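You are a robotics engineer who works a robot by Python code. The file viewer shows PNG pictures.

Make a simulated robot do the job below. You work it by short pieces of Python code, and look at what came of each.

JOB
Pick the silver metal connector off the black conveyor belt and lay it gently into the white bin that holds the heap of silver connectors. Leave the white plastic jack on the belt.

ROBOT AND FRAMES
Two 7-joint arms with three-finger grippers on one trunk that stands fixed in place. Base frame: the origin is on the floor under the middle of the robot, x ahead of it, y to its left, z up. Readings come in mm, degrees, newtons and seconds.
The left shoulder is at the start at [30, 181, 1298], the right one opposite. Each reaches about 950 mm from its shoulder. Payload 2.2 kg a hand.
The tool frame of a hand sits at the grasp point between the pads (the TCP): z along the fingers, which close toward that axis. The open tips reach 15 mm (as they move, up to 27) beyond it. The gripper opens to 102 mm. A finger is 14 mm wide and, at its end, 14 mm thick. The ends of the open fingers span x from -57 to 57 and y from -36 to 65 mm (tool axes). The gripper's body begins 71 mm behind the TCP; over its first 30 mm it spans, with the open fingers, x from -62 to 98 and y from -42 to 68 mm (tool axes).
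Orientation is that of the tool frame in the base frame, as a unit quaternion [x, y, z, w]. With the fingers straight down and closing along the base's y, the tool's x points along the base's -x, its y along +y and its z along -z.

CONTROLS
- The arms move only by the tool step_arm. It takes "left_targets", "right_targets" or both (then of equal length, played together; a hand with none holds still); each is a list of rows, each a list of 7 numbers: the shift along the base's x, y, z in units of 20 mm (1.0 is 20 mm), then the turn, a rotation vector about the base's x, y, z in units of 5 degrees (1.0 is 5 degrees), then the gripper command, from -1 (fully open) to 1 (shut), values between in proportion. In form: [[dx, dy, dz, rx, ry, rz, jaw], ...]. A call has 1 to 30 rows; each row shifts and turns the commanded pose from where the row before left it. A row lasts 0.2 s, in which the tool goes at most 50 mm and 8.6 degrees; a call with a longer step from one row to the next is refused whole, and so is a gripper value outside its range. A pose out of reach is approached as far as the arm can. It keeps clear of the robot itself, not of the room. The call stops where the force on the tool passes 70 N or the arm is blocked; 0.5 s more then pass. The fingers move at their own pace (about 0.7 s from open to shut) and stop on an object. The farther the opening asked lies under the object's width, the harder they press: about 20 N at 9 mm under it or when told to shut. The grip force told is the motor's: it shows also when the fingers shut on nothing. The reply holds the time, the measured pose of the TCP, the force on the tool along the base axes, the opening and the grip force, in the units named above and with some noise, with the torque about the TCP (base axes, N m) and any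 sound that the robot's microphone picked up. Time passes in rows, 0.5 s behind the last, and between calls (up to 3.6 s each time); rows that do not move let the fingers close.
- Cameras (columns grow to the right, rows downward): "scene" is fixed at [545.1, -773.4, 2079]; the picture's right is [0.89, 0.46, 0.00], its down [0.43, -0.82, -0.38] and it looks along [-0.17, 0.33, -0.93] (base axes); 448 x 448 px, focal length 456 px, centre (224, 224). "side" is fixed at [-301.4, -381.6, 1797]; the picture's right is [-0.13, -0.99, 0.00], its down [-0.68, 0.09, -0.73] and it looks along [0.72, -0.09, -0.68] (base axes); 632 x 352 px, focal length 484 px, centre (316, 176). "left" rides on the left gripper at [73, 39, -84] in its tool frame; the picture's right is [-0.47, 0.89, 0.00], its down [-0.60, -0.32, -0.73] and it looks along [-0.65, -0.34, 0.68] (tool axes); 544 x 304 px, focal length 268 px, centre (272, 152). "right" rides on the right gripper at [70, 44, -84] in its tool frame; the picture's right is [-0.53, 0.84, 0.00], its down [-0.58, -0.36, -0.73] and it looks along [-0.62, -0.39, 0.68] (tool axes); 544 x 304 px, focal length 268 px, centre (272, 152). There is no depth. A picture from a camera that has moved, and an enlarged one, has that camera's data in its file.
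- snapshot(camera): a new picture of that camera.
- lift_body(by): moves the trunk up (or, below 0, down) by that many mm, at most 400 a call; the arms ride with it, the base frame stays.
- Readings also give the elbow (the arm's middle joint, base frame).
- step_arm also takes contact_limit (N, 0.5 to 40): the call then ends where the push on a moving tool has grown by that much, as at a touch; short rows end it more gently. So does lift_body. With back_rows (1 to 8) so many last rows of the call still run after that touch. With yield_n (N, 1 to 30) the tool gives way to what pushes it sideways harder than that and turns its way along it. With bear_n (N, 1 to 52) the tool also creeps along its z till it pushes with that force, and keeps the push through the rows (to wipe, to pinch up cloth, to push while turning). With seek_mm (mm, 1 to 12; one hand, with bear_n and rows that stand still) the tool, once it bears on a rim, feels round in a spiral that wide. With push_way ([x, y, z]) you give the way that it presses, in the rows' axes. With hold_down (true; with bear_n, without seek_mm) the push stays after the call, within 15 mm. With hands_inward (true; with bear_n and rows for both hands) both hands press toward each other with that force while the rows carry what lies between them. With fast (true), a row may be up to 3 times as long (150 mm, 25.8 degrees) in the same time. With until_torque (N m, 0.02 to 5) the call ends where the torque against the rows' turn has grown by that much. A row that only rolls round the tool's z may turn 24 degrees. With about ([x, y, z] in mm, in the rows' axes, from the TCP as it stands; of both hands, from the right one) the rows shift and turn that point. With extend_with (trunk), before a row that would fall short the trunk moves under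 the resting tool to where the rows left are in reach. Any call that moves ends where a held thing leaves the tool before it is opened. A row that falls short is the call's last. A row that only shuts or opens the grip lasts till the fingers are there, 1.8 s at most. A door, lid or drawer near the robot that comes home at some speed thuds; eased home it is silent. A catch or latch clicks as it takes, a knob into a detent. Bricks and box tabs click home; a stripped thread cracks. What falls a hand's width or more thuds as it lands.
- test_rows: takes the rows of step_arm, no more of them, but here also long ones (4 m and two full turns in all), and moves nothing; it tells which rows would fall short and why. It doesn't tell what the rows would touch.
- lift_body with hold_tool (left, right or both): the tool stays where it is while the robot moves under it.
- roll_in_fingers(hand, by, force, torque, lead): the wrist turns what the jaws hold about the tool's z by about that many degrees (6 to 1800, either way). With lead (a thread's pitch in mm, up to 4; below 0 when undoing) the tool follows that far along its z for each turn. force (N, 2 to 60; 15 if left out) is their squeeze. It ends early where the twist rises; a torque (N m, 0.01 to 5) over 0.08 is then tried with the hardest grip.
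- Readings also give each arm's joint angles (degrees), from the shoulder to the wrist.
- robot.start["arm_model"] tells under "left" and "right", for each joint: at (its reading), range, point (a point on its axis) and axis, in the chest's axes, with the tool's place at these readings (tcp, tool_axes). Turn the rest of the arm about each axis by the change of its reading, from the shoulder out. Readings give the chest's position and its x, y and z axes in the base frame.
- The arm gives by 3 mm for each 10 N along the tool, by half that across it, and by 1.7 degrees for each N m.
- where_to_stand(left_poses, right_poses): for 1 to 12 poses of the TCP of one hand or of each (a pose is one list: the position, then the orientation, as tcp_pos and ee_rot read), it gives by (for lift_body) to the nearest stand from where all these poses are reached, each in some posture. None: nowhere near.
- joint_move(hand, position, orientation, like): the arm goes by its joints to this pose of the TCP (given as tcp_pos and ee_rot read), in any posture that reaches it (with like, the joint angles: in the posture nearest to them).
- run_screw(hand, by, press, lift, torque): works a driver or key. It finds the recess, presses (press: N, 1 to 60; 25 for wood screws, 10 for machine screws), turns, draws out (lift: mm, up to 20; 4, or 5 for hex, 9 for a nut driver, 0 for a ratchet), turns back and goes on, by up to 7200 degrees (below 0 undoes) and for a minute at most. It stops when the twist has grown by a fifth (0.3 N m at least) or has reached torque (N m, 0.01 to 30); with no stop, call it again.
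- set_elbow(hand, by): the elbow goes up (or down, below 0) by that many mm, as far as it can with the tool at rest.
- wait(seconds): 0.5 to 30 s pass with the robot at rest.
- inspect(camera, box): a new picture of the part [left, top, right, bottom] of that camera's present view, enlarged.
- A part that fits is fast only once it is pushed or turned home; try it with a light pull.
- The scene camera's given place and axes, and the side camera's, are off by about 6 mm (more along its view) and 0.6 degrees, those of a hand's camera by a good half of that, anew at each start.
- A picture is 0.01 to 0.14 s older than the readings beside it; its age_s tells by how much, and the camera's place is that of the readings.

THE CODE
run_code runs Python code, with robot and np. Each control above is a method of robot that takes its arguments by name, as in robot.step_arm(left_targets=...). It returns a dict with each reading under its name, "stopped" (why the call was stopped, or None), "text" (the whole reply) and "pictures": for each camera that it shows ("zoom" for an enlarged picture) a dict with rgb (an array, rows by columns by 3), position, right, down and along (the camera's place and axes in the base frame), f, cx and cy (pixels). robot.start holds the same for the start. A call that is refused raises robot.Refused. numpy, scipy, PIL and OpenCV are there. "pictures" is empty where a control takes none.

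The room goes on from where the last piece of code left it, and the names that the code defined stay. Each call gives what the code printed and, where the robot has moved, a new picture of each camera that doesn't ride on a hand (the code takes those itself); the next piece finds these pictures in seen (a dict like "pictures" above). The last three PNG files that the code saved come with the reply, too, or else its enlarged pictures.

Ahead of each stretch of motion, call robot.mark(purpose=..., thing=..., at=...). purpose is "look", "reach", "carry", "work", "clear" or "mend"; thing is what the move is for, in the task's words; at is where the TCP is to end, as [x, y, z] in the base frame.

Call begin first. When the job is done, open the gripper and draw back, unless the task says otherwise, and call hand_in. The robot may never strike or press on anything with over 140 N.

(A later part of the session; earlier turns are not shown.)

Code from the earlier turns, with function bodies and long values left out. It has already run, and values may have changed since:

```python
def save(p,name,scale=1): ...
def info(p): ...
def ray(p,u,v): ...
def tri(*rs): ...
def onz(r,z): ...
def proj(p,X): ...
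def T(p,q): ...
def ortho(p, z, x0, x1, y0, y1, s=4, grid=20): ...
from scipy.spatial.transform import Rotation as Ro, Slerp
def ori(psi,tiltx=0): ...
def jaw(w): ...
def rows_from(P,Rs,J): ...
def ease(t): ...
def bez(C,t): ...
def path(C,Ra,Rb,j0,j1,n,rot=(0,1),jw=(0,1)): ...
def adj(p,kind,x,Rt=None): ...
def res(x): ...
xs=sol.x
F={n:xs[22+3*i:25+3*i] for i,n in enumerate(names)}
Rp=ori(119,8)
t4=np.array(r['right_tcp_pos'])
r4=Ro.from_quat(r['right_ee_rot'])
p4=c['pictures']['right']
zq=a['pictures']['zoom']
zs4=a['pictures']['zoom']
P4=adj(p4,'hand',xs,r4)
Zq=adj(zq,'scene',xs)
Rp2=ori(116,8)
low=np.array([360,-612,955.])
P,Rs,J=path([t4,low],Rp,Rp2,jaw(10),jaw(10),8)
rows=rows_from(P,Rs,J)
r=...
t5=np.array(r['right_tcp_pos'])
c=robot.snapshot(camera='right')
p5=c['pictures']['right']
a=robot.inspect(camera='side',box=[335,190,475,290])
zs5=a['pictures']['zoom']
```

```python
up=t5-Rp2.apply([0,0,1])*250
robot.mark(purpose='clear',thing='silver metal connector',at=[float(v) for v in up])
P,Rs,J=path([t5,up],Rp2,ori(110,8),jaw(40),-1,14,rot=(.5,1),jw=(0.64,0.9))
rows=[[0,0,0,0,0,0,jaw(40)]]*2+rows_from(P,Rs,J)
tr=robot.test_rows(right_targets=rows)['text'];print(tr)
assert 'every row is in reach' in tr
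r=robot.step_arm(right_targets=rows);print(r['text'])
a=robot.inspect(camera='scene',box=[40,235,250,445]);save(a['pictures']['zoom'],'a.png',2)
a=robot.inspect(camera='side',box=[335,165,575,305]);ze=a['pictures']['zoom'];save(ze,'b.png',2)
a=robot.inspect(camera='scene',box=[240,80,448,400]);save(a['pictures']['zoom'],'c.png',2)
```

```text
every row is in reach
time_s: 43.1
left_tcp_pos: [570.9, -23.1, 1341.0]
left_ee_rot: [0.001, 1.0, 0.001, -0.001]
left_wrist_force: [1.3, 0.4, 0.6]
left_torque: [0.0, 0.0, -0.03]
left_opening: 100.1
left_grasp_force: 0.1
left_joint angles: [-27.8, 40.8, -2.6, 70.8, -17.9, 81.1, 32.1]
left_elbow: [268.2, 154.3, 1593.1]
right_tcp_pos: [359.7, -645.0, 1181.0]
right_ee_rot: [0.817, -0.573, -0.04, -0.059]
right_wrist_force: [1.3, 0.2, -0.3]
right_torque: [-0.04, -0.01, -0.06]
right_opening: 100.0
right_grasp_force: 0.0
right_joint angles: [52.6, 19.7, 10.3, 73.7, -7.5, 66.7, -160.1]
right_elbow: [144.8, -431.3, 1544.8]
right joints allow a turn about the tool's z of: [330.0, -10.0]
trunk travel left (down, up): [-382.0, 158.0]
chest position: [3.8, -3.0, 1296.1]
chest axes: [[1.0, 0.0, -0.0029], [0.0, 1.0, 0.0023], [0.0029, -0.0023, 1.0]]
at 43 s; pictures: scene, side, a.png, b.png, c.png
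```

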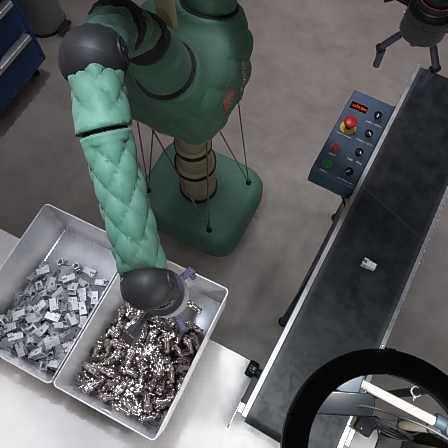

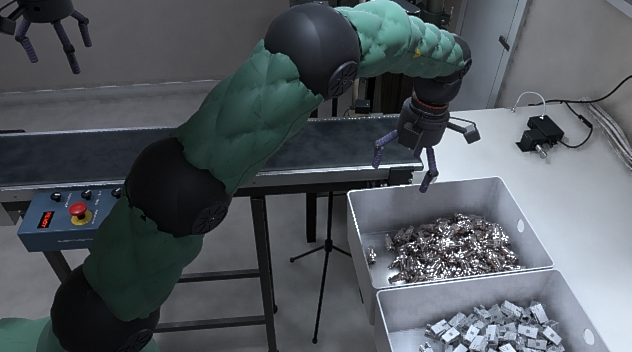

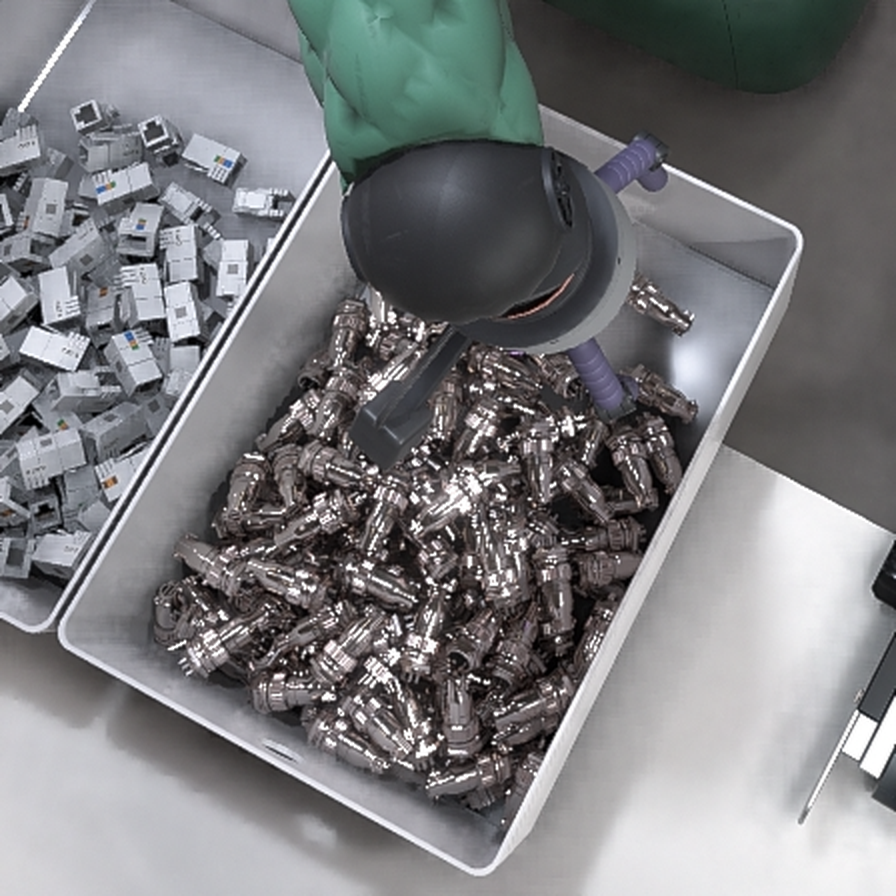

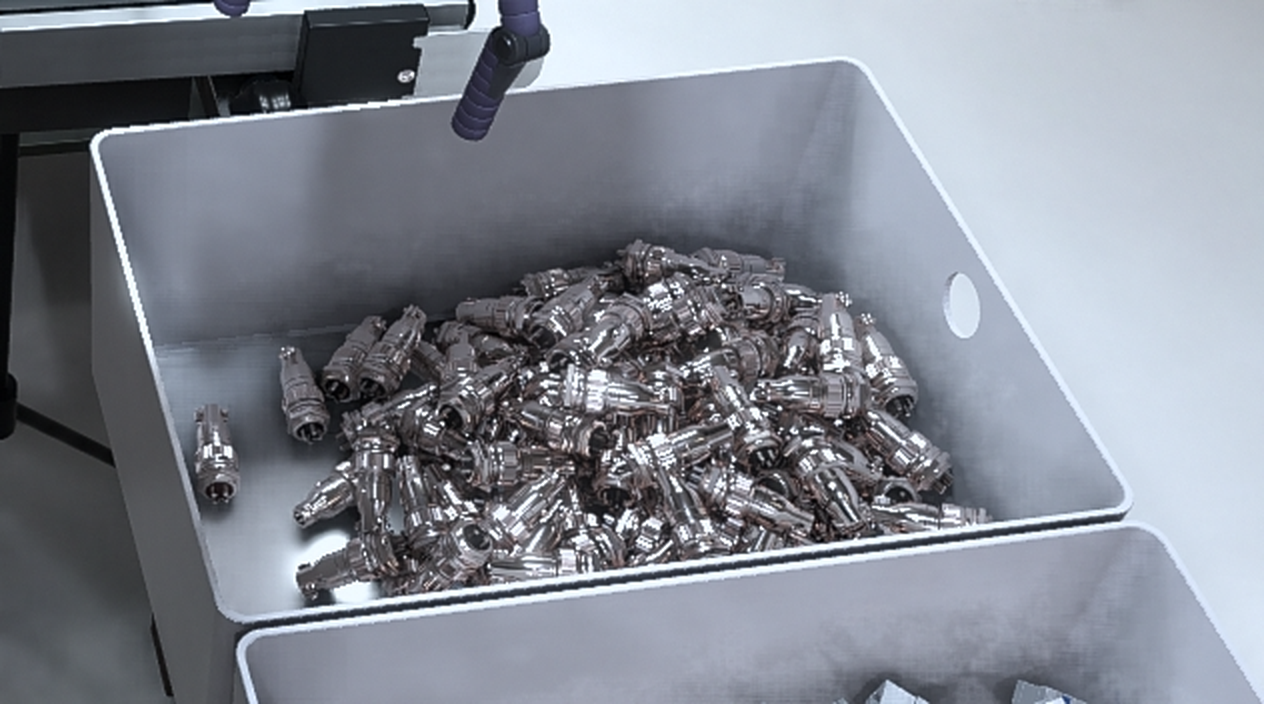

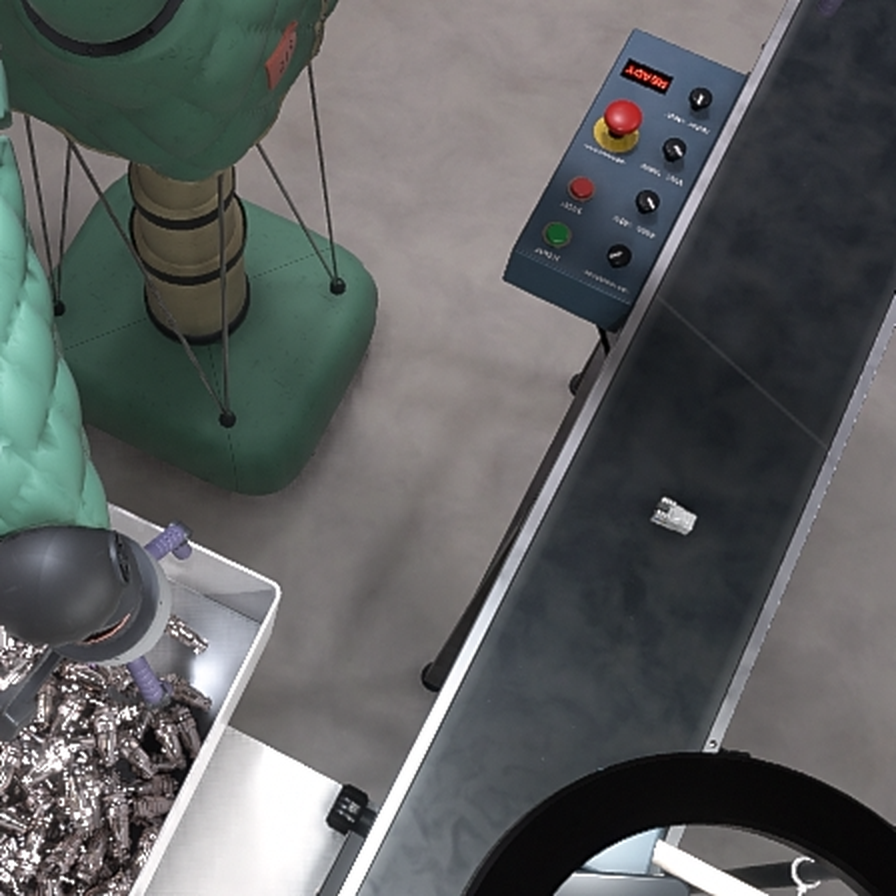

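Request:
hand_in()

```text
Handed in.
```

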